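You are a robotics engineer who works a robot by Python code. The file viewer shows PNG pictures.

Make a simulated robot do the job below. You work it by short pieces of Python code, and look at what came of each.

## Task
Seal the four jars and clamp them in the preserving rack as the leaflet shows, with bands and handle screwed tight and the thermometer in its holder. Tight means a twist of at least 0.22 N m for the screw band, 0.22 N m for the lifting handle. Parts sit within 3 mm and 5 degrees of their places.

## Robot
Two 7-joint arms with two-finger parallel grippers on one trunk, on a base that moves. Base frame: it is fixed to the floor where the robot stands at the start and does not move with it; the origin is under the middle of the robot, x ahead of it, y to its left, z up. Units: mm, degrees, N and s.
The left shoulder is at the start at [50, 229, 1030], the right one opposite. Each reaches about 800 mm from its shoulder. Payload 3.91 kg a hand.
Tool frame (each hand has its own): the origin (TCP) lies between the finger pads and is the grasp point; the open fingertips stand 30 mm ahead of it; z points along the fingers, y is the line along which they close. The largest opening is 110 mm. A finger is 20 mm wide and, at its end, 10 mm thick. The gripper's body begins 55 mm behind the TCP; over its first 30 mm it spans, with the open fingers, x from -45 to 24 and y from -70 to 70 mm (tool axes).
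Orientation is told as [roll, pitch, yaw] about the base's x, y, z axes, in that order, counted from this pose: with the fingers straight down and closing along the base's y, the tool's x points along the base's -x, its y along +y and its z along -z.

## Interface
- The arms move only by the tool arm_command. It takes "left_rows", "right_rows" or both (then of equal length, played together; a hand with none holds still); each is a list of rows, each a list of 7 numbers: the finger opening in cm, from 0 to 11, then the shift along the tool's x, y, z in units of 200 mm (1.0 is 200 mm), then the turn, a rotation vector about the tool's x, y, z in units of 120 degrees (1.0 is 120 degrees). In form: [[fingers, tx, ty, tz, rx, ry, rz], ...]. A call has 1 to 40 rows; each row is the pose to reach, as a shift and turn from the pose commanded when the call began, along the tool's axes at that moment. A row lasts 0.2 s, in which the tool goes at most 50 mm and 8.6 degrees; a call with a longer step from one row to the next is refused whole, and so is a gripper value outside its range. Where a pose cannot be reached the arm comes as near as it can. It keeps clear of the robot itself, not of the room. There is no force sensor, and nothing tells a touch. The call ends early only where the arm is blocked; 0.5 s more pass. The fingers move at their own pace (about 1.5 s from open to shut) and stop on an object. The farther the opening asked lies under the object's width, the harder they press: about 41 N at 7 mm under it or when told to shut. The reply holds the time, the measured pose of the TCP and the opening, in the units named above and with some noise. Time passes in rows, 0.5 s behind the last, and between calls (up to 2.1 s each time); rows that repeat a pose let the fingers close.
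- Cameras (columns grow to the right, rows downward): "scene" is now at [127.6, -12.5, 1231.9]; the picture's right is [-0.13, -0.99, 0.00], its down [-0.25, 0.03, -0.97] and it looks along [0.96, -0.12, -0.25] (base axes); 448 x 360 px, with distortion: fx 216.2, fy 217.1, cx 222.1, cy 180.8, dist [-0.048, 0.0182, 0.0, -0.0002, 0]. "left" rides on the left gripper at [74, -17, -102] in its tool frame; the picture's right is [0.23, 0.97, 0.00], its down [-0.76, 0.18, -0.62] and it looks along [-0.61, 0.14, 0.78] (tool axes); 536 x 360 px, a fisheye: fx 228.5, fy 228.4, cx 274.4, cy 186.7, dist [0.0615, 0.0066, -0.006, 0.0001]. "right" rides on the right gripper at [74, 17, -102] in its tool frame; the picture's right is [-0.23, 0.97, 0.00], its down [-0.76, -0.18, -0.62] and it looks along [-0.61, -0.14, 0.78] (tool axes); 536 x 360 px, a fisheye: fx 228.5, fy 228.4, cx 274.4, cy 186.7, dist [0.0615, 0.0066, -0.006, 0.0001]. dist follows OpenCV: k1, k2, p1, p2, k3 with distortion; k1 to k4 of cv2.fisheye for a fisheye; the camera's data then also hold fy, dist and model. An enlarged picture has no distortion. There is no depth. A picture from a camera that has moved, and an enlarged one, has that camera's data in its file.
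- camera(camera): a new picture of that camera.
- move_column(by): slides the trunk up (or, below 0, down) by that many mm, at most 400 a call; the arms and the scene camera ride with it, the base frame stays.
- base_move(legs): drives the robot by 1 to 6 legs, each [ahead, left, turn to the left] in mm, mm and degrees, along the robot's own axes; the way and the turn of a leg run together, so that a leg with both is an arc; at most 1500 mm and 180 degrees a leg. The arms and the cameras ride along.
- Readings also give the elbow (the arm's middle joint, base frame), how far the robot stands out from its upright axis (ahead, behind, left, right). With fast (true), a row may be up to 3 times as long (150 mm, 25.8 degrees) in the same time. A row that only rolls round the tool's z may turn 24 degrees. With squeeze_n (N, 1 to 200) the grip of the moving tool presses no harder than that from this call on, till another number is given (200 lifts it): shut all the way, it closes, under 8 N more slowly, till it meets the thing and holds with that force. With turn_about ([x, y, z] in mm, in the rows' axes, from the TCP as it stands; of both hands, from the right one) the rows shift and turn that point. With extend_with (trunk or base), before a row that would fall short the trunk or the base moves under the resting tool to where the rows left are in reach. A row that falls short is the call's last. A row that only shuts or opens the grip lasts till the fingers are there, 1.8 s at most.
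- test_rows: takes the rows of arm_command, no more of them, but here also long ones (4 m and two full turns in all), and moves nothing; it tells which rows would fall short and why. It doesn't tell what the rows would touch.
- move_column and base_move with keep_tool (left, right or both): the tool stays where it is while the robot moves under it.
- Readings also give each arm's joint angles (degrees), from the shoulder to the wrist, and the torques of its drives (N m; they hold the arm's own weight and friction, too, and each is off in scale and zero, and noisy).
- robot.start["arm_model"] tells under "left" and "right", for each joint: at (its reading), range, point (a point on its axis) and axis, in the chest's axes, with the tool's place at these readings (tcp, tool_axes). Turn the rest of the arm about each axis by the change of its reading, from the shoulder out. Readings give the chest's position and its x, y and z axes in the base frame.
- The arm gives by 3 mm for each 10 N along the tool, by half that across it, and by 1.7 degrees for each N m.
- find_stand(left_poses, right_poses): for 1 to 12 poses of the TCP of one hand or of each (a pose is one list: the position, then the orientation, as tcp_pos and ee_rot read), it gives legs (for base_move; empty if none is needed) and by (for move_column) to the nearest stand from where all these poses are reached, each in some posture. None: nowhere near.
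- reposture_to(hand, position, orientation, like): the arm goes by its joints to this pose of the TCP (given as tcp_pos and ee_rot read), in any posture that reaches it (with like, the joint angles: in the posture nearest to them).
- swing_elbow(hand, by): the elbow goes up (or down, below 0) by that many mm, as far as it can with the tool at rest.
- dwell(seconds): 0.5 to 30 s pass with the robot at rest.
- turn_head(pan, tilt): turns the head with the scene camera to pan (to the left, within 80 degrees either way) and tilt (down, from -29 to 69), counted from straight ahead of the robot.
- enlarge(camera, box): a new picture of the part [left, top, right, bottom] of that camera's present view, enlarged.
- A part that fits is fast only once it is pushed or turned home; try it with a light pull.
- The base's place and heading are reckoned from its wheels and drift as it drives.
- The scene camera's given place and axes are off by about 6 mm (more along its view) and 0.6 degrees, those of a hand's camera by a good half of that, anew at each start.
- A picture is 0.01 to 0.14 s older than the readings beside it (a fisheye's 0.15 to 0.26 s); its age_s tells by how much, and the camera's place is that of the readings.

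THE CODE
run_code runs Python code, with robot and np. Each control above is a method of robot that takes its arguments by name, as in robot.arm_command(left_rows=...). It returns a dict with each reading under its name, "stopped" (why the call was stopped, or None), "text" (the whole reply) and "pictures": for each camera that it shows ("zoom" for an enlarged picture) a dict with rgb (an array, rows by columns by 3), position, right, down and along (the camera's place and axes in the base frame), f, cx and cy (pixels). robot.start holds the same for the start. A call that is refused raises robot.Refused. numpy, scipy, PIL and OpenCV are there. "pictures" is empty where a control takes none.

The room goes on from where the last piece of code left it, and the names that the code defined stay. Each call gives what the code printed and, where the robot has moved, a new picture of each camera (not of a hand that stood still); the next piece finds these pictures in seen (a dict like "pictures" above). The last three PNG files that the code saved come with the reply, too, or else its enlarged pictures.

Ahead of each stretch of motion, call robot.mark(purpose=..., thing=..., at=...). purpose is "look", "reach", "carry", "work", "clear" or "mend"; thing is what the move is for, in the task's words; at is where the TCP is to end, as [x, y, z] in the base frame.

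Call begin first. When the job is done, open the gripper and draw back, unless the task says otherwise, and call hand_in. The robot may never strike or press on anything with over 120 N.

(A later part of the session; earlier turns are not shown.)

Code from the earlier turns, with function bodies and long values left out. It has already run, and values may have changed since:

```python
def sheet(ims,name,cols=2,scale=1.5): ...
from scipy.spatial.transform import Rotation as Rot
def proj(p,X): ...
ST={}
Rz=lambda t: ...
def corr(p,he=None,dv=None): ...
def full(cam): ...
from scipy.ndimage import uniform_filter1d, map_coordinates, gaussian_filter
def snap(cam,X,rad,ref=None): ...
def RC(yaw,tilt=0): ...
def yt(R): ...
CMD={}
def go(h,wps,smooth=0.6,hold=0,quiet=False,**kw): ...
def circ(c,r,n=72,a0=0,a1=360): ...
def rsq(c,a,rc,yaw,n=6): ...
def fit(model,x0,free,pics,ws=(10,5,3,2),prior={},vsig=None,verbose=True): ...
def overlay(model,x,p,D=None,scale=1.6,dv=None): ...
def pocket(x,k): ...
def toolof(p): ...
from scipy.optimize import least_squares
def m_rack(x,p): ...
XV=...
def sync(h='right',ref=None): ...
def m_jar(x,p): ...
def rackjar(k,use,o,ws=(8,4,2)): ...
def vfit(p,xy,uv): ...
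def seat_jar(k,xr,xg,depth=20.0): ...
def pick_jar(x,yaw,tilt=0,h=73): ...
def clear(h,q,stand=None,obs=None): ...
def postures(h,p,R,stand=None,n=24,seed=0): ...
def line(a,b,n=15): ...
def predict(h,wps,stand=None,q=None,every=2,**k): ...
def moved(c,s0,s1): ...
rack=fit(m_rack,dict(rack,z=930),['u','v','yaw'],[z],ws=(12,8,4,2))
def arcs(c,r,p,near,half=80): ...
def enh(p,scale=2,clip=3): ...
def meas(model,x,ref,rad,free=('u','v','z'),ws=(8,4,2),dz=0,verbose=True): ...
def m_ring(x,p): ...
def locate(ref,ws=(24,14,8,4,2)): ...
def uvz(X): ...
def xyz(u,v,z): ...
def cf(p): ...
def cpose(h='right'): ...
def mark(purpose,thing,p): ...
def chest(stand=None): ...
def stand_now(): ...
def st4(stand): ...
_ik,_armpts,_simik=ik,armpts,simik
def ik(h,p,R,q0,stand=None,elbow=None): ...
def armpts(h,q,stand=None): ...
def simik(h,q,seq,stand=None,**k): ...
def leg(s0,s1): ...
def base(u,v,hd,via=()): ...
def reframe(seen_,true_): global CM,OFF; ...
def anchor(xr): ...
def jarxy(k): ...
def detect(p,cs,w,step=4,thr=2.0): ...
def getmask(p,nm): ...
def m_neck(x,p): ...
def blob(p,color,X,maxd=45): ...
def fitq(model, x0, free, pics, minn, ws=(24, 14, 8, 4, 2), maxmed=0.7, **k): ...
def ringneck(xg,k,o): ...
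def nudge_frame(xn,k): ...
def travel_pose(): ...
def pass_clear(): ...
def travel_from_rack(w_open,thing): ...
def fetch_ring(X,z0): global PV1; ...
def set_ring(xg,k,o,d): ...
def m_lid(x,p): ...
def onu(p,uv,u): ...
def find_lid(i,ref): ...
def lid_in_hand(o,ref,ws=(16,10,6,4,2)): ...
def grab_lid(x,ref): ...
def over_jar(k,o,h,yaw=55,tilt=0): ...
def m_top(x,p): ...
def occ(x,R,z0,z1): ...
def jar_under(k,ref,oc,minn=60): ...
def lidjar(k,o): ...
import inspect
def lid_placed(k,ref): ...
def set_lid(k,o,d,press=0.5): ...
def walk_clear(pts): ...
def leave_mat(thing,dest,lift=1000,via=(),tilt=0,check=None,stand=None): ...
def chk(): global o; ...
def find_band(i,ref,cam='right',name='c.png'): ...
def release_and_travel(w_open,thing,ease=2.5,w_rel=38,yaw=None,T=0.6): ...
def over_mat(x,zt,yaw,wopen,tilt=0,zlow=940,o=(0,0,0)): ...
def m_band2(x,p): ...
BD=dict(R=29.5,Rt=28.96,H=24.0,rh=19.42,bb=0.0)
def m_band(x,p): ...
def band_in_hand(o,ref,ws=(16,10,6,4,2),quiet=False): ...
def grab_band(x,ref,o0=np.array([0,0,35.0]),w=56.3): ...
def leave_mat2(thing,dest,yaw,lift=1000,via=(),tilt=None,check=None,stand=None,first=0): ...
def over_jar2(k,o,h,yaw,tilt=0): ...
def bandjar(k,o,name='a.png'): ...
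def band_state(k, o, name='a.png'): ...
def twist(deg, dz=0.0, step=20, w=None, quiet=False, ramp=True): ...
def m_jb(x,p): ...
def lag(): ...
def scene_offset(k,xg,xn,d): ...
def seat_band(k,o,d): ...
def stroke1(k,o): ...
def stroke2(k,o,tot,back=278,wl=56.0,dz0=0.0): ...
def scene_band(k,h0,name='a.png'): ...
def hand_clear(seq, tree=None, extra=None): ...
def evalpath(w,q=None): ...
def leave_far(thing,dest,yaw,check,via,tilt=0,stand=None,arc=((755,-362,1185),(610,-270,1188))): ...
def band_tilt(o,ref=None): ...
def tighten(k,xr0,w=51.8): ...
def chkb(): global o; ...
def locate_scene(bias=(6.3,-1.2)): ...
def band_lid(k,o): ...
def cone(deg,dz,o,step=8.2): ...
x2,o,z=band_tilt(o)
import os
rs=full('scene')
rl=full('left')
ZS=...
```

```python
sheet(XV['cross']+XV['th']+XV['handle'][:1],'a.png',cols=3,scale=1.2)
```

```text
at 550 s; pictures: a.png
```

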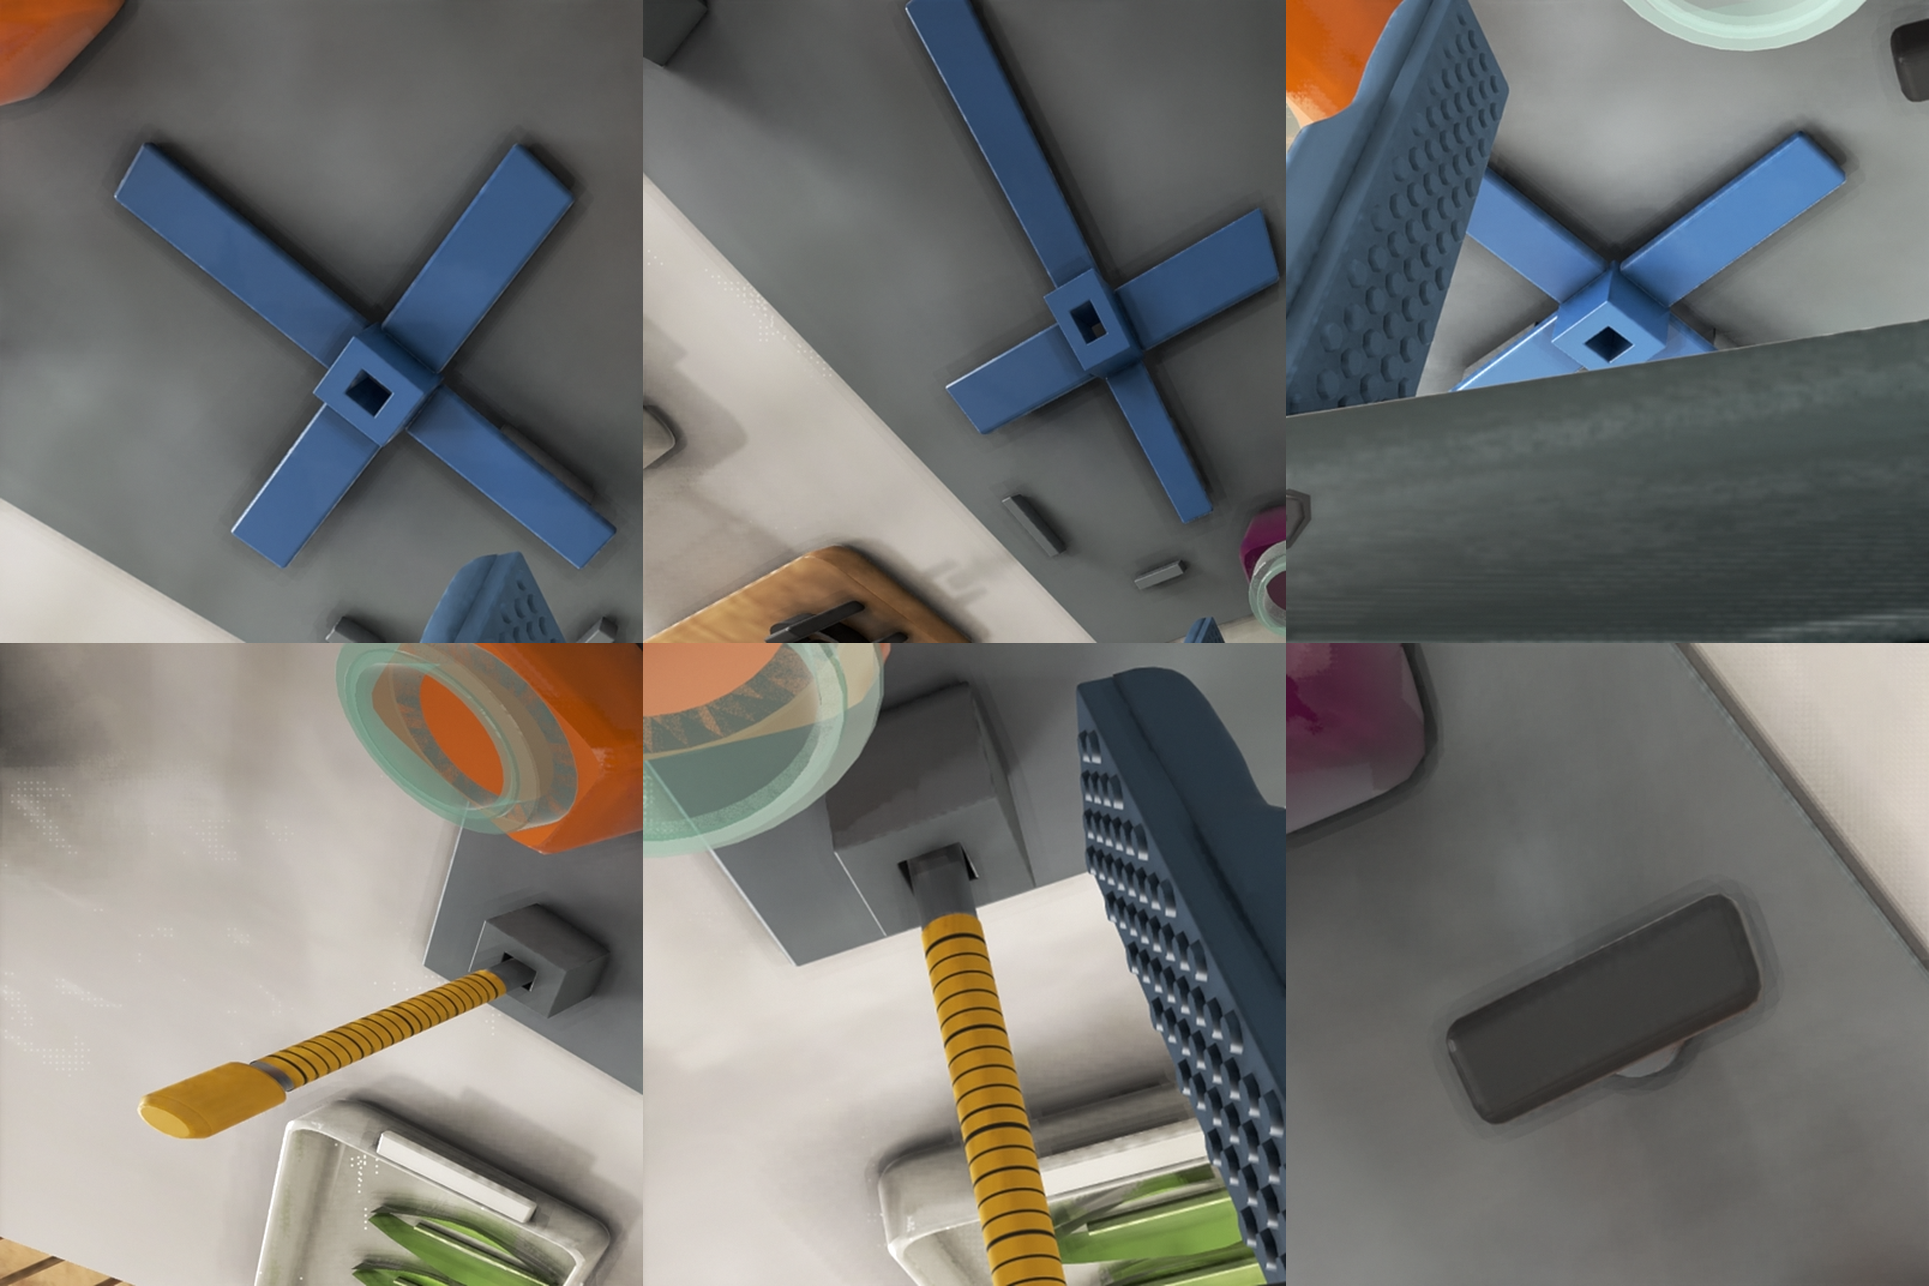

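```python
V1,V2,V3=XV['cross'];VS=ZS['cross']
f=lambda a,ox=0,s=1.2:((a[0]-ox+.5)/s-.5,(a[1]+.5)/s-.5)
def cpts(x):
    a,hh,L,b,t,s=x['a'],x['hh'],x['L'],x['b'],x['t'],x['s']
    P={}
    for nm,(i,j) in dict(pp=(1,1),pm=(1,-1),mp=(-1,1),mm=(-1,-1)).items():
        P['h'+nm]=[i*a,j*a,hh];P['s'+nm]=[i*s,j*s,hh]
        P['U'+nm]=[i*L,j*b,t];P['V'+nm]=[i*b,j*L,t]
    R=Rot.from_rotvec(np.radians([x['rx'],x['ry'],0])).as_matrix()@Rz(x['yaw'])
    return {k:R@np.array(v,float)+[x['u'],x['v'],x['z']] for k,v in P.items()}
CD=dict(a=13,hh=24,L=92,b=11,t=6,s=6)
x0=dict(CD,u=1087,v=228,z=909,yaw=10,rx=0,ry=0)
P=cpts(x0)
for V in (V1,V2,VS):
    print({k:np.round(proj(corr(V),P[k][None])[0]*(1.2 if V is not VS else 2.1)).tolist() for k in P if k[0]!='s'})
```

```text
{'hpp': [379.0, 444.0], 'Upp': [318.0, 572.0], 'Vpp': [600.0, 533.0], 'hpm': [301.0, 400.0], 'Upm': [260.0, 543.0], 'Vpm': [74.0, 229.0], 'hmp': [407.0, 384.0], 'Ump': [520.0, 151.0], 'Vmp': [628.0, 491.0], 'hmm': [328.0, 337.0], 'Umm': [450.0, 102.0], 'Vmm': [89.0, 167.0]}
{'hpp': [439.0, 368.0], 'Upp': [365.0, 453.0], 'Vpp': [558.0, 510.0], 'hpm': [388.0, 297.0], 'Upm': [326.0, 412.0], 'Vpm': [205.0, 3.0], 'hmp': [477.0, 331.0], 'Ump': [620.0, 208.0], 'Vmp': [584.0, 492.0], 'hmm': [427.0, 252.0], 'Umm': [590.0, 124.0], 'Vmm': [235.0, -65.0]}
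{'hpp': [397.0, 343.0], 'Upp': [336.0, 256.0], 'Vpp': [125.0, 370.0], 'hpm': [484.0, 351.0], 'Upm': [403.0, 262.0], 'Vpm': [730.0, 424.0], 'hmp': [416.0, 391.0], 'Ump': [464.0, 598.0], 'Vmp': [135.0, 410.0], 'hmm': [504.0, 399.0], 'Umm': [543.0, 606.0], 'Vmm': [752.0, 466.0]}
at 550 s; pictures: none, as the robot has not moved
```

```python
O1={k:f(v) for k,v in dict(hpp=(378,446),hpm=(315,393),hmp=(421,388),hmm=(356,336),spp=(373,418),spm=(345,395),smp=(392,393),smm=(364,369),Upp=(286,567),Upm=(233,531),Ump=(572,196),Umm=(518,145),Vpp=(580,568),Vmp=(614,527),Vpm=(115,193),Vmm=(146,143)).items()}
O2={k:f(v,643) for k,v in dict(hpp=(1075,371),hpm=(1044,296),hmp=(1126,342),hmm=(1095,268),Upp=(982,432),Upm=(946,386),Ump=(1278,277),Umm=(1259,210),Vpp=(1184,522),Vmp=(1210,509),Vpm=(906,8)).items()}
O3={k:f(v,0,2.1) for k,v in dict(hpp=(420,336),hpm=(506,349),hmp=(416,368),hmm=(505,382),Ump=(410,587),Umm=(488,598),Vpp=(152,318),Vmp=(148,353),Vpm=(745,452),Vmm=(748,494)).items()}
keys=['u','v','z','yaw','rx','ry','a','hh','L','b','s'];xc=dict(x0,yaw=5)
def res(zv):
    x=dict(xc,**dict(zip(keys,zv)));P=cpts(x);dv=zv[len(keys):].reshape(3,3);r=[]
    for i,(V,O) in enumerate(((V1,O1),(V2,O2),(VS,O3))):
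        pc=corr(V);X=np.array([P[k] for k in O])+dv[i]+([6.3,-1.2,0] if i==2 else 0)
        r.append((proj(pc,X)-np.array(list(O.values()))).ravel())
    return np.r_[np.concatenate(r),dv.ravel()/2.0]
sol=least_squares(res,np.r_[[xc[k] for k in keys],np.zeros(9)],loss='soft_l1');xc=dict(xc,**dict(zip(keys,map(float,sol.x))))
print({k:round(xc[k],2) for k in keys},sol.x[len(keys):].round(1),np.abs(sol.fun).mean())
print({k:np.round(v,1).tolist() for k,v in cpts(xc).items() if k[0] in 'UVh'})
```

```text
{'u': 1085.93, 'v': 231.76, 'z': 910.4, 'yaw': 1.03, 'rx': 4.23, 'ry': -4.48, 'a': 12.36, 'hh': 23.17, 'L': 89.98, 'b': 10.35, 's': 5.49} [-0.3  1.2 -0.2  0.2  0.8 -1.1  0.1 -4.   1.5] 1.1477898577439065
{'hpp': [1096.2, 242.6, 935.3], 'Upp': [1174.9, 243.0, 924.3], 'Vpp': [1093.9, 321.2, 923.7], 'hpm': [1096.7, 217.9, 933.5], 'Upm': [1175.4, 222.3, 922.8], 'Vpm': [1097.7, 141.8, 910.7], 'hmp': [1071.5, 242.2, 933.3], 'Ump': [995.6, 240.3, 910.0], 'Vmp': [1073.3, 320.9, 922.0], 'hmm': [1072.1, 217.5, 931.6], 'Umm': [996.0, 219.6, 908.5], 'Vmm': [1077.0, 141.4, 909.0]}
at 550 s; pictures: none, as the robot has not moved
```

```python
ref=full('right');zp=snap('right',[728.2,574,1035],26,ref);zl=snap('left',[728.2,575,1032],32,rl)
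def m_post(x,p):
    c=lambda z:[x['u'],x['v'],z+x.get('z',0)];ch=x['ch']
    rod=np.vstack([circ(c(975),x['rp']),circ(c(x['z1']),x['rp'])])
    sq=np.vstack([rsq(c(x['z1']),x['a'],0,x['yaw']),rsq(c(x['z2']-ch),x['a'],0,x['yaw']),rsq(c(x['z2']),x['a']-ch,0,x['yaw'])])
    st=np.vstack([circ(c(x['z2']),x['rs']),circ(c(x['z3']-2),x['rs']),circ(c(x['z3']),x['rs']-1)])
    return [dict(X=rod,hull=True,not_in=[1,2],thr=5),dict(X=sq,hull=True,not_in=[2],thr=5,col=(0,255,255)),dict(X=st,hull=True,thr=5,col=(0,255,0)),dict(X=arcs(c(x['z1']),x['rp'],p,True,70),thr=4,col=(255,255,0)),dict(X=circ(c(x['z3']),x['rs']-1),thr=4,col=(255,0,0))]
PD=dict(rp=8.0,a=5.0,rs=3.8,z1=1019,z2=1038,z3=1053,ch=1.0,yaw=0.55)
xp=dict(PD,u=734.5,v=573.6)
xp=fit(m_post,xp,['u','v'],[ZS['post']],ws=(20,12,8,5))
xp=fit(m_post,xp,['u','v','rp','a','rs','z1','z2','z3'],[ZS['post']],ws=(12,8,5,3,2),prior={'z3':(1053,.3)})
sheet([overlay(m_post,xp,ZS['post'],scale=2),overlay(m_post,dict(xp,u=728.2,v=574),zp,scale=1.5),zl['rgb']],'a.png',cols=2,scale=1)
```

```text
u=732.62(0.12) v=572.90(0.06) | n=186 med=1.11px
u=732.57(0.41) v=572.73(0.14) rp=8.85(0.07) a=4.99(0.06) rs=3.80(0.10) z1=1021.40(0.40) z2=1039.76(0.44) z3=1053.00(0.30) | n=209 med=0.54px
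at 550 s; pictures: a.png
```

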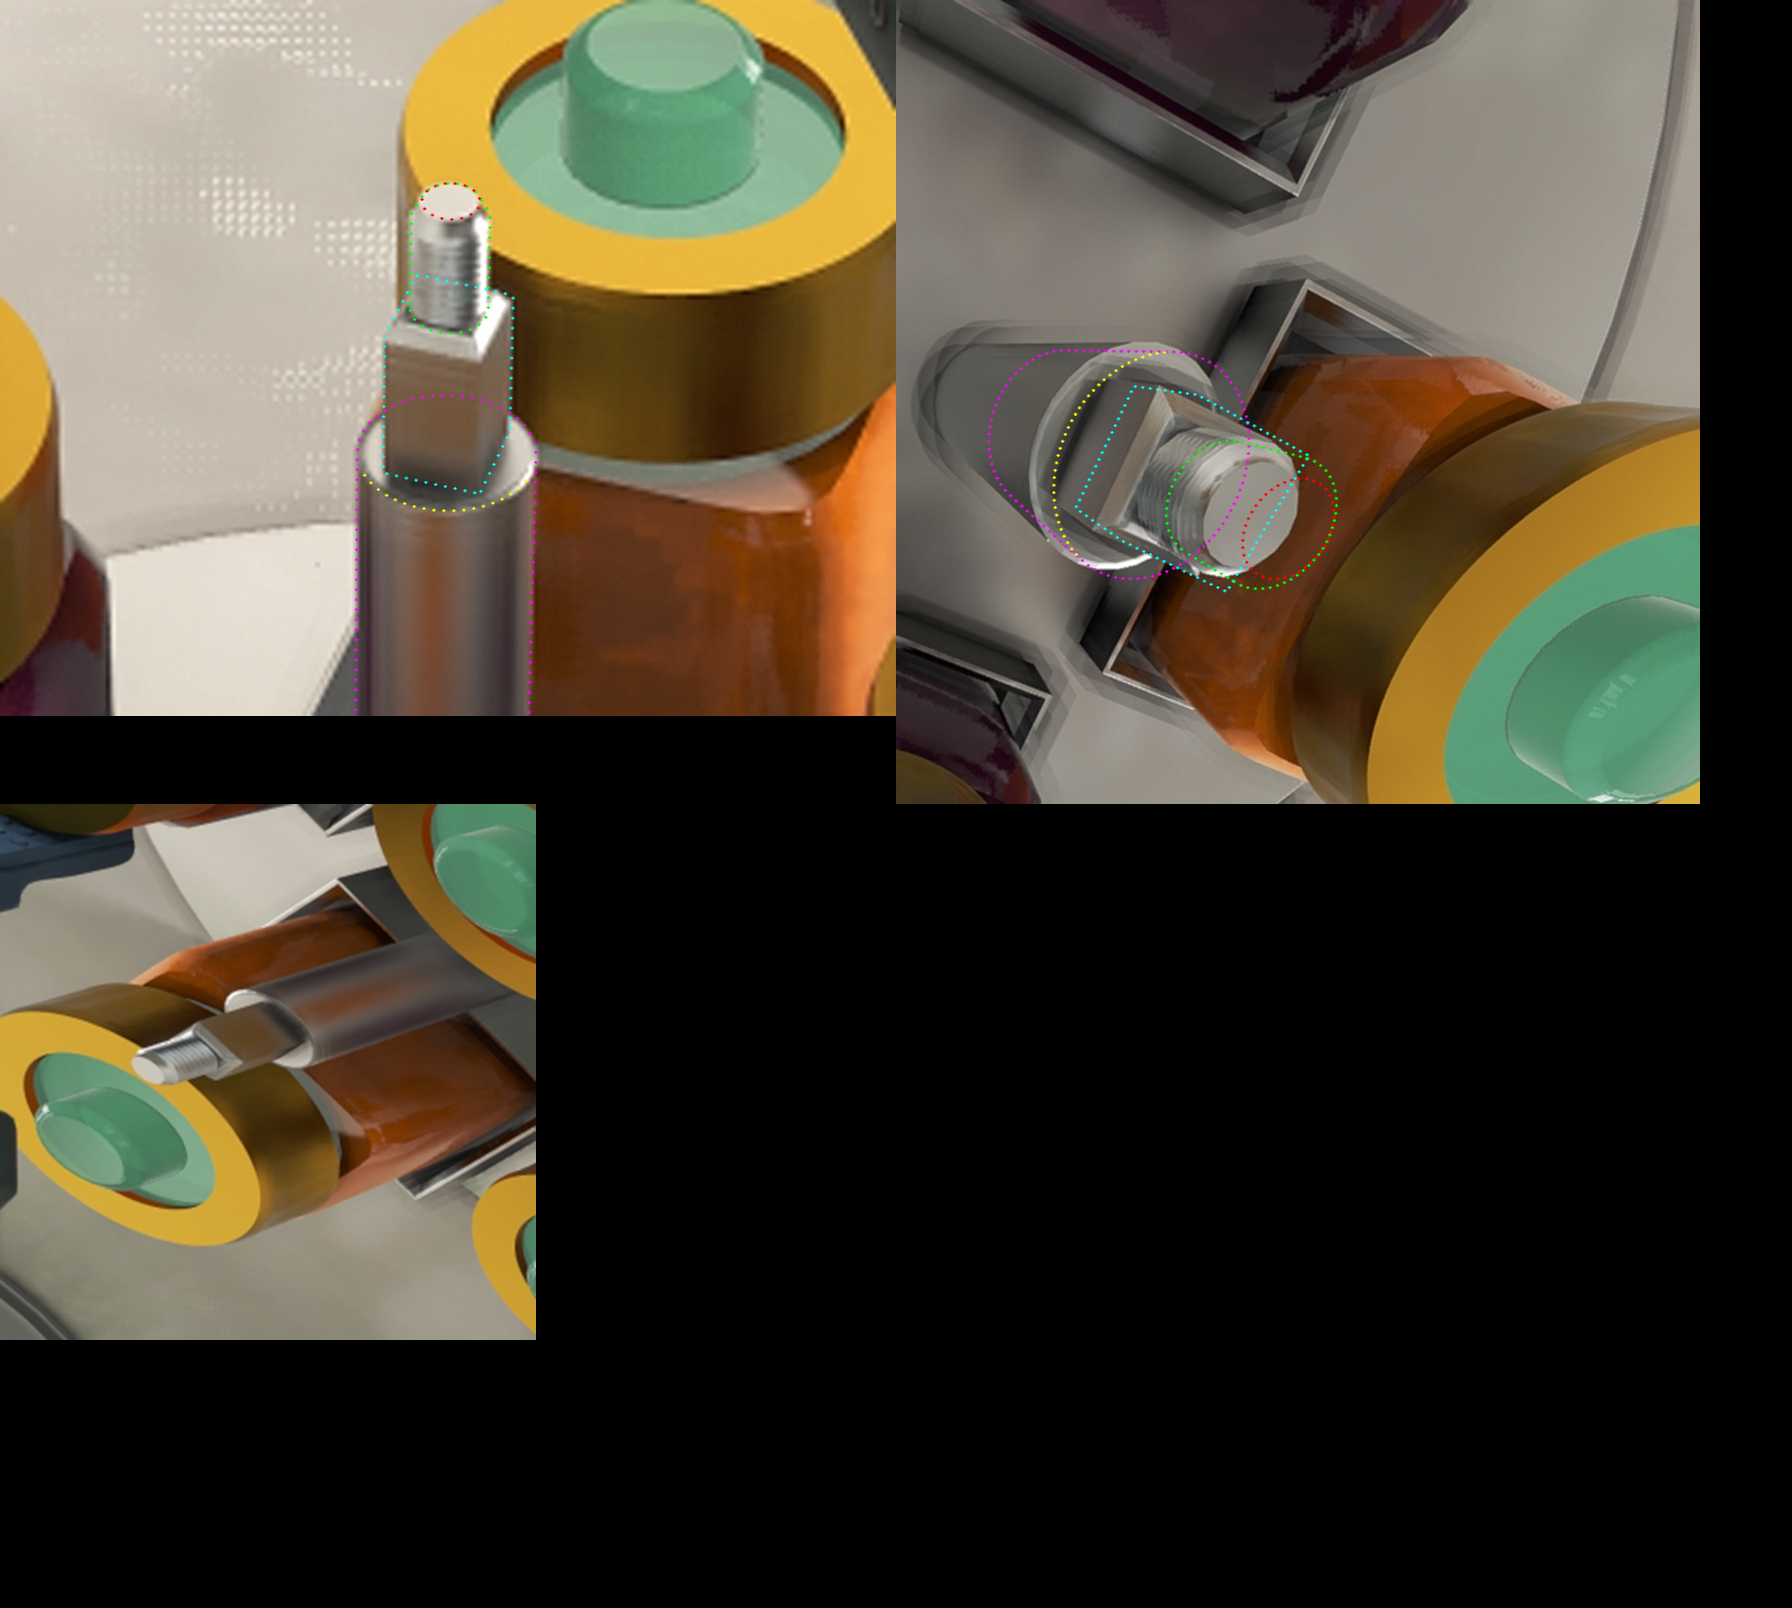

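```python
PD=dict(rp=8.85,a=5.0,rs=3.85,z1=1019.4,z2=1037.8,z3=1051.0,ch=1.0,yaw=0.55)
def exof(c): return Rot.from_matrix(c['R']@RC(c['yaw'],c['tilt']).T).as_rotvec(degrees=True)
def plan(h,wps,smooth=0.6,hold=0):
    # waypoints may carry 'ex': an extra turn (rotation vector, deg, counter frame); small residues fade out
    c=CMD[h];ex=exof(c);x=np.r_[c['p'],c['yaw'],c['tilt'],ex];w=c['w'];dt=0.01;X=[x];Wd=[w]
    for k in wps:
        y=np.r_[k.get('p',x[:3]),k.get('yaw',x[3]),k.get('tilt',x[4]),k.get('ex',x[5:] if (np.linalg.norm(x[5:])>0.8 or k.get('keep')) else np.zeros(3))];w=k.get('w',w)
        T=max(np.linalg.norm(y[:3]-x[:3])/k.get('v',200),(np.hypot(y[3]-x[3],y[4]-x[4])+np.linalg.norm(y[5:]-x[5:]))/k.get('om',40),k.get('T',0),dt)
        n=int(np.ceil(T/dt));X+=list(x+(y-x)*np.linspace(0,1,n+1)[1:,None]);Wd+=[w]*n;x=y
    m=int(smooth/dt)|1
    X=np.array([X[0]]*(m//2)+X+[X[-1]]*(m//2));Wd=[Wd[1]]*(m//2)+Wd+[Wd[-1]]*(m//2)
    X=uniform_filter1d(X,m,axis=0,mode='nearest');X[-1]=x
    n=max(1,int(np.ceil((len(X)-1)*dt/0.2)));idx=np.round(np.linspace(0,len(X)-1,n+1)[1:]).astype(int)
    idx=list(idx)+[idx[-1]]*hold
    return [dict(p=X[i,:3],R=Rot.from_rotvec(X[i,5:],degrees=True).as_matrix()@RC(X[i,3],X[i,4]),yaw=X[i,3],tilt=X[i,4],w=Wd[i]) for i in idx]
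def wpR(R,yaw_near,**k):
    y,t=yt(R);y+=360*round((yaw_near-y)/360);return dict(k,yaw=y,tilt=t,ex=Rot.from_matrix(R@RC(y,t).T).as_rotvec(degrees=True))
def Rof(x): return Rot.from_rotvec(np.radians([x.get('rx',0),x.get('ry',0),0])).as_matrix()@Rz(x['yaw'])
def hand_occ(ref,w):
    p,R=toolof(ref);box=lambda xs,ys,zs:np.array([[a,b,c] for a in xs for b in ys for c in zs],float)
    out=[np.vstack([box((-10.8,10.8),(s*(w/2-.6),s*(w/2+10.8)),(31.6,0)),box((-11.5,11.5),(s*(w/2-.6),s*(w/2+17)),(14,-55))]) for s in(-1,1)]
    out.append(box((-45,25),(-72,72),(-54,-70)))
    return [p+o_@R.T for o_ in out]
def m_cross(x,p):
    # origin: centre of the hub's top face
    R=Rof(x);W=lambda P_:np.asarray(P_,float)@R.T+[x['u'],x['v'],x['z']];a,s,L,b,t,d,bv=x['a'],x['s'],x['L'],x['b'],x['t'],x['dh'],x['bv']
    occs=[dict(X=o_,hull=True,kind='none',col=(90,90,90)) for o_ in p.get('occs',[])];no=list(range(len(occs)))
    hub=W(np.vstack([rsq([0,0,0],a,0,0),rsq([0,0,-d],a,0,0)]));ih=len(occs)
    fs=occs+[dict(X=hub,hull=True,kind='none',col=(0,0,0)),dict(X=W(rsq([0,0,0],a,0,0)),thr=3,not_in=no,col=(255,255,0)),dict(X=W(rsq([0,0,0],s,0,0)),thr=4,not_in=no,col=(255,0,0))]
    for k in range(4):
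        P_=[[xx,sy*yy,zz] for sy in(-1,1) for xx,yy,zz in((5,b-bv,-d),(L-bv,b-bv,-d),(5,b,-d-bv),(L,b,-d-bv),(5,b,-d-t+bv),(L,b,-d-t+bv),(5,b-bv,-d-t),(L-bv,b-bv,-d-t))]
        fs.append(dict(X=W(np.array(P_)@Rz(90*k).T),hull=True,thr=5,not_in=no+[ih]))
    return fs
CD=dict(a=12.4,s=5.5,L=90.5,b=11,t=5,dh=17.2,bv=1.2)
Hc=np.array([xc['u'],xc['v'],xc['z']])+Rof(xc)@[0,0,xc['hh']]
xk=dict(CD,u=Hc[0],v=Hc[1],z=Hc[2],yaw=xc['yaw'],rx=xc['rx'],ry=xc['ry'])
VSb=dict(VS,position=VS['position']-[6.3,-1.2,0])
xk=fit(m_cross,xk,['u','v','z','yaw','rx','ry','a','s','L','b','t','dh'],[V1,V2],ws=(6,4,3,2),vsig=(2,0.15))
sheet([overlay(m_cross,xk,V,scale=1.6,dv=fit.dv[i]) for i,V in enumerate((V1,V2))],'a.png',scale=1)
TH=20
def cross_grasp(x):
    Rc=Rof(x);Rg=Rc@RC(180,-TH);return np.array([x['u'],x['v'],x['z']])-6*Rc[:,2]-24.6*Rg[:,2],Rg
Gc,Rg=cross_grasp(xk);print(Gc,yt(Rg))
for st in ([206,320,55],[235,320,55],[235,345,62],[235,380,62],[235,400,70],[235,300,45],[235,350,45]):
    ps=postures('right',Gc,Rg,st+[1284],n=14)
    c_,Ax=chest(st+[1284]);sh=c_+Ax@[50,-229,0]
    print(st,round(np.hypot(*(Gc-sh)[:2])),[(round(el[2]),round(el[1]),clear('right',q,st+[1284])[0],round(q[3]),round(q[6])) for q,el in ps[::3]+ps[-1:]])
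```

```text
u=1084.60(2.86) v=231.13(1.66) z=931.56(4.79) yaw=1.18(0.12) rx=4.70(0.19) ry=-4.45(0.22) a=13.04(0.24) s=5.61(0.16) L=90.85(1.56) b=11.09(0.21) t=5.46(0.50) dh=14.76(0.44) | n=910 med=0.12px
[1074.9  229.6  947.9] (np.float64(-178.63817160495083), np.float64(-24.625453252843656))
[206, 320, 55] 653 [(1140, 240, -15, 32, 172), (1140, 240, -15, 32, 172)]
[235, 320, 55] 624 [(1096, 247, -8, 50, 172), (1096, 247, -8, 50, 172)]
[235, 345, 62] 616 [(1088, 252, -3, 53, 172), (1268, 151, 33, 53, -159)]
[235, 380, 62] 620 [(1095, 254, -1, 50, 172), (1300, 220, 62, 50, 172), (1300, 220, 62, 50, 172)]
[235, 400, 70] 623 [(1109, 258, 1, 47, 172), (1110, 257, 0, 47, 172), (1110, 257, 0, 47, 172), (1291, 242, 59, 47, 165), (1293, 318, 96, 47, 132)]
[235, 300, 45] 645 [(1133, 236, -19, 39, 172), (1133, 236, -19, 39, 172), (1133, 236, -19, 39, 172)]
[235, 350, 45] 643 [(1122, 242, -14, 40, 172), (1122, 242, -14, 40, 172)]
at 550 s; pictures: a.png
```

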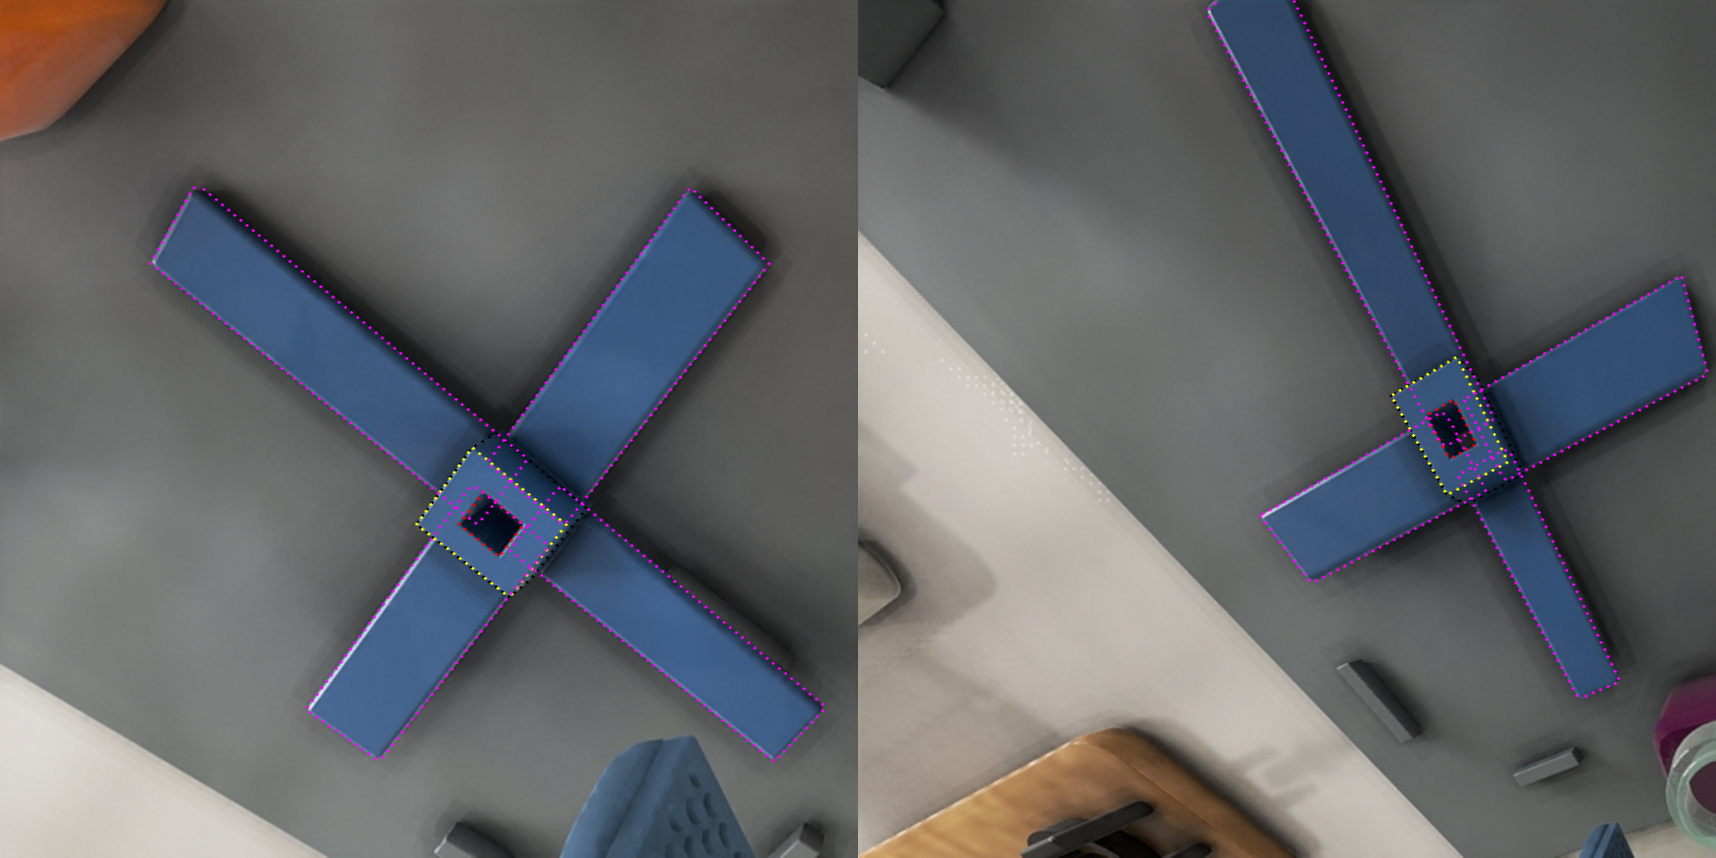

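```python
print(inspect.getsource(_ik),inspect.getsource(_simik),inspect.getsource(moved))
CD=dict(a=13.0,s=5.6,L=90.8,b=11.05,t=5.6,dh=14.9,bv=1.2);xk=dict(xk,**CD);xk['z']=932.5
def cross_grasp(x,th,depth=9.8):
    Rc=Rof(x);Rg=Rc@RC(0,th);zt=30.9-(depth-5)/np.cos(np.radians(th))
    return np.array([x['u'],x['v'],x['z']])-5*Rc[:,2]-zt*Rg[:,2],Rg
q0=np.array(ST['right_joint angles']);c0=dict(CMD['right']);s0=stand_now()
seq=plan('right',[dict(p=c0['p']+[0,0,100]),dict(p=c0['p']+[10,-10,125],yaw=0,tilt=10)]);q1=simik('right',q0,seq,None)[-1][0];c1=dict(seq[-1])
for st in ([235,380,62],[240,340,62],[243,310,68],[240,340,52],[240,300,52]):
  for th in (14,):
    for up in (0,1):
        S4=st+[1284];CMD['right']=moved(c1,s0,st);q=q1
        if up: q=ik('right',CMD['right']['p'],CMD['right']['R'],q1+[28,0,-32,0,10,10,0],S4)[0]
        Gc,Rg=cross_grasp(xk,th);w=[dict(p=[930,330,1100],yaw=0,tilt=14),wpR(Rg,0,p=Gc+[0,0,60]),dict(p=Gc)]
        seq=plan('right',w);oo=simik('right',q,seq,S4);cl=np.array([clear('right',q_,S4) for q_,e in oo])
        print(st,th,up,'q start',q.round(),'min',cl.min(0),'end',cl[-1],'err',round(max(e for _,e in oo),1),oo[-1][0].round())
CMD['right']=c0
```

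```text
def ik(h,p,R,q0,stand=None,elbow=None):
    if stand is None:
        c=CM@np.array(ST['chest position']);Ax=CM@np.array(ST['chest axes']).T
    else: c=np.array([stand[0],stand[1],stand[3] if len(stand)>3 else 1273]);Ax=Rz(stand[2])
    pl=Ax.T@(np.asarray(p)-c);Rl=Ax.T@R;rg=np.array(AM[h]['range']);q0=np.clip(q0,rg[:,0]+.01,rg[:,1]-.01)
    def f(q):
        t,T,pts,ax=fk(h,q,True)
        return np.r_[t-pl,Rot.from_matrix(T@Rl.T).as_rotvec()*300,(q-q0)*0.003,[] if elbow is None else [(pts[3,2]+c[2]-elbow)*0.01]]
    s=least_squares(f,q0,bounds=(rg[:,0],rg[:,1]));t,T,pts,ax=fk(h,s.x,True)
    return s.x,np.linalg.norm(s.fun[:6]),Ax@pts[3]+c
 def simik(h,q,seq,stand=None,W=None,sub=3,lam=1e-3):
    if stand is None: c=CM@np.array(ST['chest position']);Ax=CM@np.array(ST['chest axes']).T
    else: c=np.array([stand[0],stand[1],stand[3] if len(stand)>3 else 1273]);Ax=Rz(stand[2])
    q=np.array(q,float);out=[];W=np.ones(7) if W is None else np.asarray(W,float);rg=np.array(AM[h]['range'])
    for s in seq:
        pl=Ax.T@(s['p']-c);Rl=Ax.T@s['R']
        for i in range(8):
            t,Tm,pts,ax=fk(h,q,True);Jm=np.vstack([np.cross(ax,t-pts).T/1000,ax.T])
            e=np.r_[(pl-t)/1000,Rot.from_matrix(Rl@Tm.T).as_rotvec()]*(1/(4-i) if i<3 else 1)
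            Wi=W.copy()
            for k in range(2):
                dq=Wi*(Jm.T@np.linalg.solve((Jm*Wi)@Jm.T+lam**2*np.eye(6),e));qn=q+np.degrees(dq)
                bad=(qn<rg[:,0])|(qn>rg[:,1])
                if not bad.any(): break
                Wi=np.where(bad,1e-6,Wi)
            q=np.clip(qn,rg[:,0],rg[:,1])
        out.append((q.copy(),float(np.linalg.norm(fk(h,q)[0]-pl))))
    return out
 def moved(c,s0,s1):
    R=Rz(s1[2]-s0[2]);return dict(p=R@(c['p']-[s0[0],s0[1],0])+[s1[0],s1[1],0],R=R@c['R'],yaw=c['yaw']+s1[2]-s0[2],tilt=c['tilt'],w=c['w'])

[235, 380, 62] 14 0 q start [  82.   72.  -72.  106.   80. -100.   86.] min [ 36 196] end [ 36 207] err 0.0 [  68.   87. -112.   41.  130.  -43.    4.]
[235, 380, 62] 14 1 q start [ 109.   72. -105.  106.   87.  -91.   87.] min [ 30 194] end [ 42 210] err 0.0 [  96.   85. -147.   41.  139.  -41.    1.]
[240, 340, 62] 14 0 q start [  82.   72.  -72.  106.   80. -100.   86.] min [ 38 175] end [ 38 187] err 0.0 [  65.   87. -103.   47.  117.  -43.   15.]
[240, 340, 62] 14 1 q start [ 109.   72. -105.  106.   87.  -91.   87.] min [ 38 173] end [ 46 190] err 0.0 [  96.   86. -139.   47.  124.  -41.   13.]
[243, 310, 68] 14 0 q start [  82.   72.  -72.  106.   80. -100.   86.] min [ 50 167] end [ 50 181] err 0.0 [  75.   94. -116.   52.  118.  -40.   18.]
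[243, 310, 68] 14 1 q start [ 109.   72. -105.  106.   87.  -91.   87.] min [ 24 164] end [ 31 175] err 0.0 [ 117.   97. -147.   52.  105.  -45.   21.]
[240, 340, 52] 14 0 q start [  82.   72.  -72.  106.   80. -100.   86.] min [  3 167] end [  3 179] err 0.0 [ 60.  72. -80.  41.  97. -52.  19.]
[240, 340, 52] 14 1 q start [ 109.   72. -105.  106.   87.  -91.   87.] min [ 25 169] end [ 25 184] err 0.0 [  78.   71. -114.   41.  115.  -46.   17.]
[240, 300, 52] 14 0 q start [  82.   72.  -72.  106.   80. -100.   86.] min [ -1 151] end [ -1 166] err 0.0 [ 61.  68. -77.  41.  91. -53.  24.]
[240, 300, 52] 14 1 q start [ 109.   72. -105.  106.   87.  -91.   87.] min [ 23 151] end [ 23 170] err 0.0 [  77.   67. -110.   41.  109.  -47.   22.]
at 550 s; pictures: none, as the robot has not moved
```

```python
for st in ([238,310,68],[238,345,70],[238,330,76],[238,370,76],[238,400,78],[238,360,82]):
    S4=st+[1284];CMD['right']=moved(c1,s0,st);q=q1;th=14
    Gc,Rg=cross_grasp(xk,th);w=[dict(p=[930,330,1100],yaw=0,tilt=14),wpR(Rg,0,p=Gc+[0,0,60]),dict(p=Gc)]
    w2=[dict(p=Gc+[0,0,60]),dict(p=[900,400,1110],yaw=0,tilt=th,ex=[0,0,0]),dict(p=[722,575,1110]),dict(p=[722,575,1055])]
    w3=[dict(p=[722,575,1110]),dict(p=[900,250,1060],yaw=-10,tilt=0),dict(p=[921,208,965])]
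    w4=[dict(p=[921,208,1060]),dict(p=[728,575,1130]),dict(p=[1000,200,1130],yaw=-15,tilt=55),dict(p=[1170,100,1065])]
    out=[]
    for ww in (w,w2,w3,w4):
        seq=plan('right',ww);oo=simik('right',q,seq,S4);cl=np.array([clear('right',q_,S4) for q_,e in oo]);q=oo[-1][0];CMD['right']=dict(seq[-1])
        out.append((cl.min(0).tolist(),round(max(e for _,e in oo),1),round(q[3]),round(q[6])))
    print(st,out)
CMD['right']=c0
```

```text
[238, 310, 68] [([48, 170], 0.0, 49, 16), ([49, 173], 0.0, 113, 113), ([38, 161], 0.0, 86, 47), ([41, 133], 0.0, 46, 67)]
[238, 345, 70] [([42, 189], 0.0, 47, 8), ([43, 190], 0.0, 121, 114), ([29, 178], 0.0, 84, 41), ([32, 142], 0.0, 40, 51)]
[238, 330, 76] [([19, 190], 0.0, 47, 11), ([23, 191], 0.0, 123, 115), ([23, 181], 0.0, 84, 40), ([27, 142], 0.0, 40, 47)]
[238, 370, 76] [([3, 205], 0.0, 41, 4), ([6, 206], 0.0, 129, 115), ([14, 184], 0.0, 80, 34), ([18, 142], 0.0, 28, 19)]
[238, 400, 78] [([2, 214], 0.0, 34, -5), ([3, 214], 0.0, 135, 113), ([5, 184], 0.0, 76, 27), ([10, 142], 59.9, 21, 130)]
[238, 360, 82] [([-10, 211], 0.0, 38, 1), ([-7, 211], 0.0, 131, 115), ([6, 184], 0.0, 79, 31), ([-45, 142], 664.5, 21, -2)]
at 550 s; pictures: none, as the robot has not moved
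```

```python
c=CMD['right']['p'].copy()
mark('clear','screw band on the right jar',c+[10,-10,125])
go('right',[dict(p=c+[0,0,0.5],w=74,T=0.5)],smooth=0.2,quiet=True)
w=[dict(p=c+[0,0,26],v=90),dict(p=c+[0,0,90],v=110,yaw=CMD['right']['yaw']+10),dict(p=c+[10,-10,125],yaw=-14,tilt=8,w=40)]
print(evalpath(w));go('right',w)
s=np.array(stand_now());tgt=np.array([238,310,68.])
cl=np.array([clear('right',ST['right_joint angles'],[*(s+(tgt-s)*t),ST['chest position'][2]]) for t in np.linspace(0,1,9)]);print(cl[:,0]);assert cl.min()>35
mark('reach','cross clamp',[xk['u'],xk['v'],950])
base(*tgt)
ref=sync();xr=locate_scene();xr2,z=locate(ref);sheet([overlay(m_rack,xr2,z,scale=1.4)],'a.png',cols=1,scale=1)
```

```text
{'rows': 12, 'arm': [52, 290], 'hand': 216, 'err': 0.0, 'j4': 104, 'j7': 99}
t=554.6 right tcp [ 735.3  492.1 1141.8] err [-2.8  1.3 -0.4] rot err [-0.19, 0.05, -0.53] w 39.9 elbow [ 675.7  202.1 1272.4] chest z 1285.0
  q [  81.2   70.5  -71.2  103.8   81.8 -102.4   99.7] tau [7.85, 1.69, 6.08, -0.54, -0.08, 0.15, 0.08] 
[75 68 64 61 61 63 67 73 77]
stand [237.2 309.1  68. ] 
actual-cmd [0.0, 1.28, -1.07] [-0.12, 0.19, -0.56]
inliers 148 [735.02, 576.43, 0.5]
u=729.46(0.08) v=574.99(0.12) yaw=0.52(0.06) | n=323 med=0.26px
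at 556 s; pictures: scene, right, left, b.png, a.png
```

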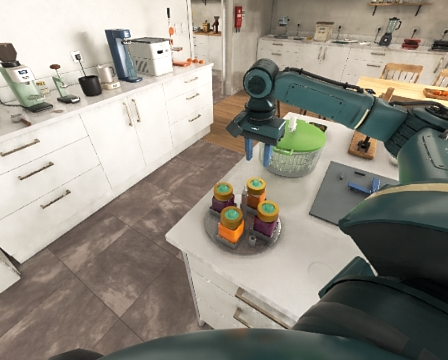

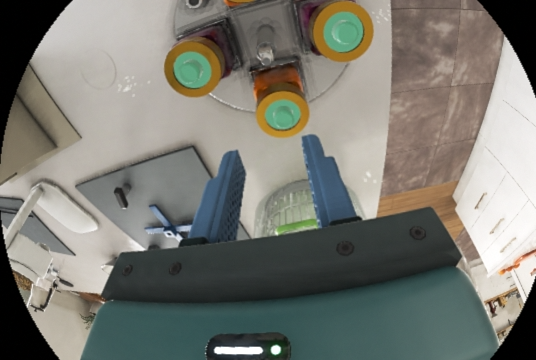

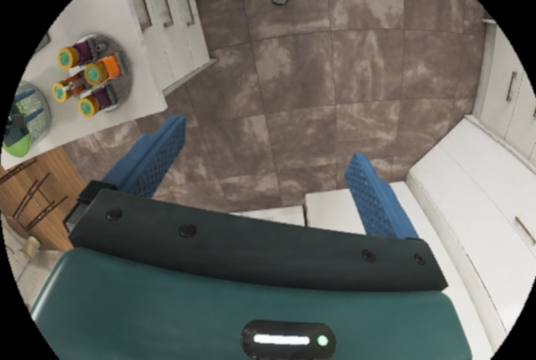

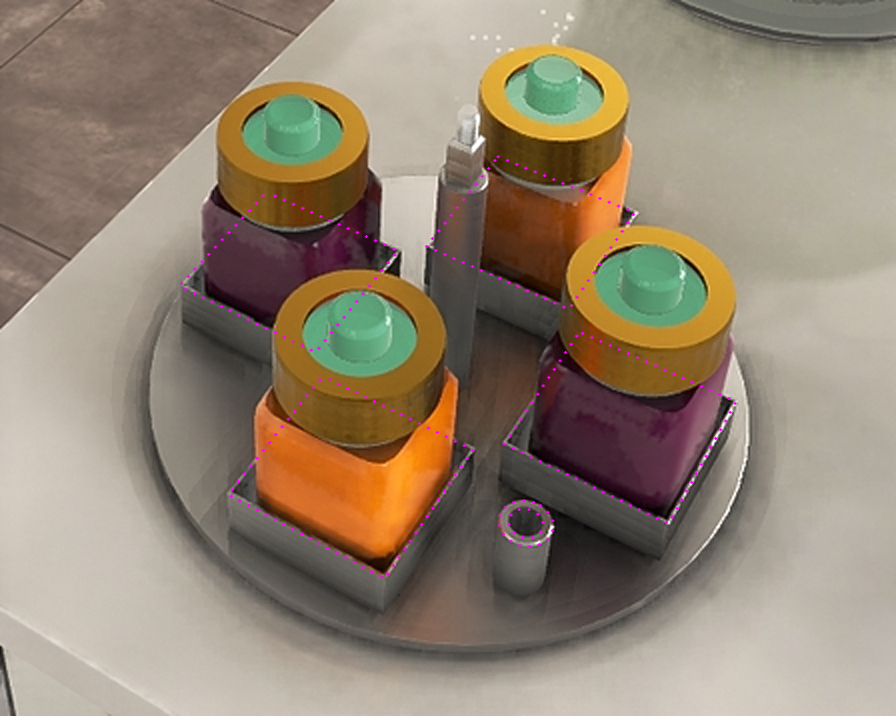

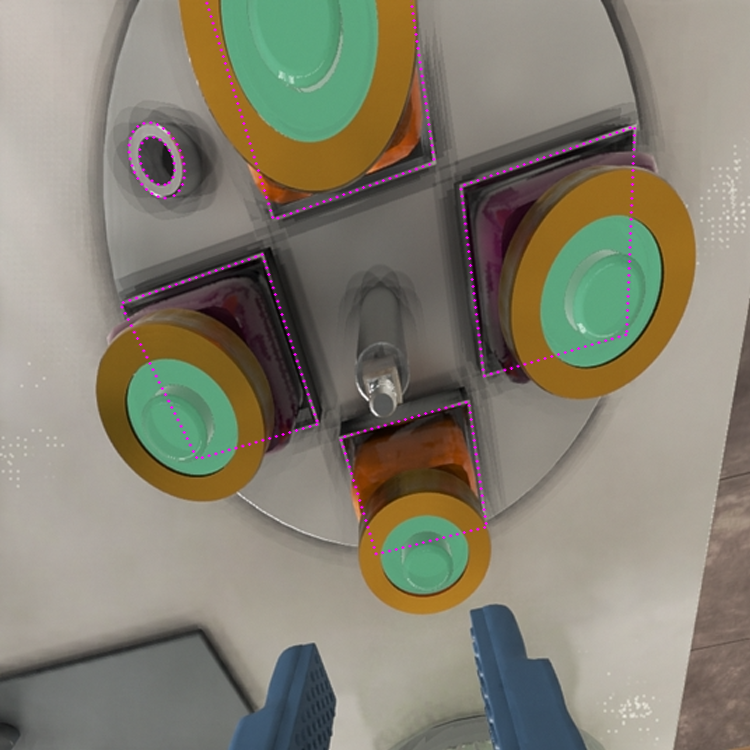

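```python
anchor(xr2);ref=sync()
zr=snap('right',[rack['u'],rack['v'],950],140,ref);zr['use']='RNLF';xr=fit(m_rack,dict(rack),['u','v','z','yaw'],[zr],ws=(6,3,2))
zp=snap('right',[rack['u'],rack['v'],1035],24,ref);xp=fit(m_post,dict(PD,u=rack['u'],v=rack['v'],z=0),['u','v'],[zp],ws=(16,10,6,3,2))
ims=[overlay(m_post,xp,zp,scale=1.2)];BO={}
for k in 'RNLF':
    P=pocket(rack,k)
    try:
        z=snap('right',[*P,1000],42,ref);xb=fitq(m_band,dict(BD,u=P[0],v=P[1],z=982.5),['u','v','z'],[z],100,ws=(14,10,6,3,2))
        xb2=fit(m_band,dict(xb,z=982.5),['u','v'],[z],ws=(6,3,2),verbose=False)
        BO[k]=np.array([xb2['u']-xp['u'],xb2['v']-xp['v']]);print(k,'off pocket',np.round(np.array([xb2['u'],xb2['v']])-pocket(xr,k),2),'z',round(xb['z'],1));ims.append(overlay(m_band,xb2,z,scale=1.2))
    except Exception as e: print(k,e)
print('post - rack',round(xp['u']-xr['u'],2),round(xp['v']-xr['v'],2),BO)
sheet(ims,'a.png',cols=3,scale=1)
```

```text
reframed by [-1.26, 0.01, 0.03] stand [236.  308.9  68. ]
actual-cmd [0.0, 0.0, 0.0] [-0.0, -0.0, -0.0]
u=728.21(0.09) v=575.04(0.12) z=930.03(0.54) yaw=0.55(0.07) | n=319 med=0.26px
u=728.81(0.04) v=575.04(0.03) | n=268 med=0.80px
  fit {'u': 728.68, 'v': 500.16, 'z': 982.86} inliers 582 med 0.17
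R off pocket [-0.2 -1.1] z 982.9
  fit {'u': 654.91, 'v': 573.66, 'z': 982.69} inliers 317 med 0.39
N off pocket [ 0.6 -0.7] z 982.7
  fit {'u': 727.8, 'v': 648.66, 'z': 982.93} inliers 639 med 0.29
L off pocket [ 0.4 -0.2] z 982.9
  fit {'u': 803.64, 'v': 574.7, 'z': 982.25} inliers 572 med 0.24
F off pocket [ 1.4 -1. ] z 982.2
post - rack 0.6 -0.0 {'R': array([ -0.1, -75. ]), 'N': array([-73.9,  -1.4]), 'L': array([-0.9, 73.7]), 'F': array([74.7, -0.3])}
at 556 s; pictures: a.png
```

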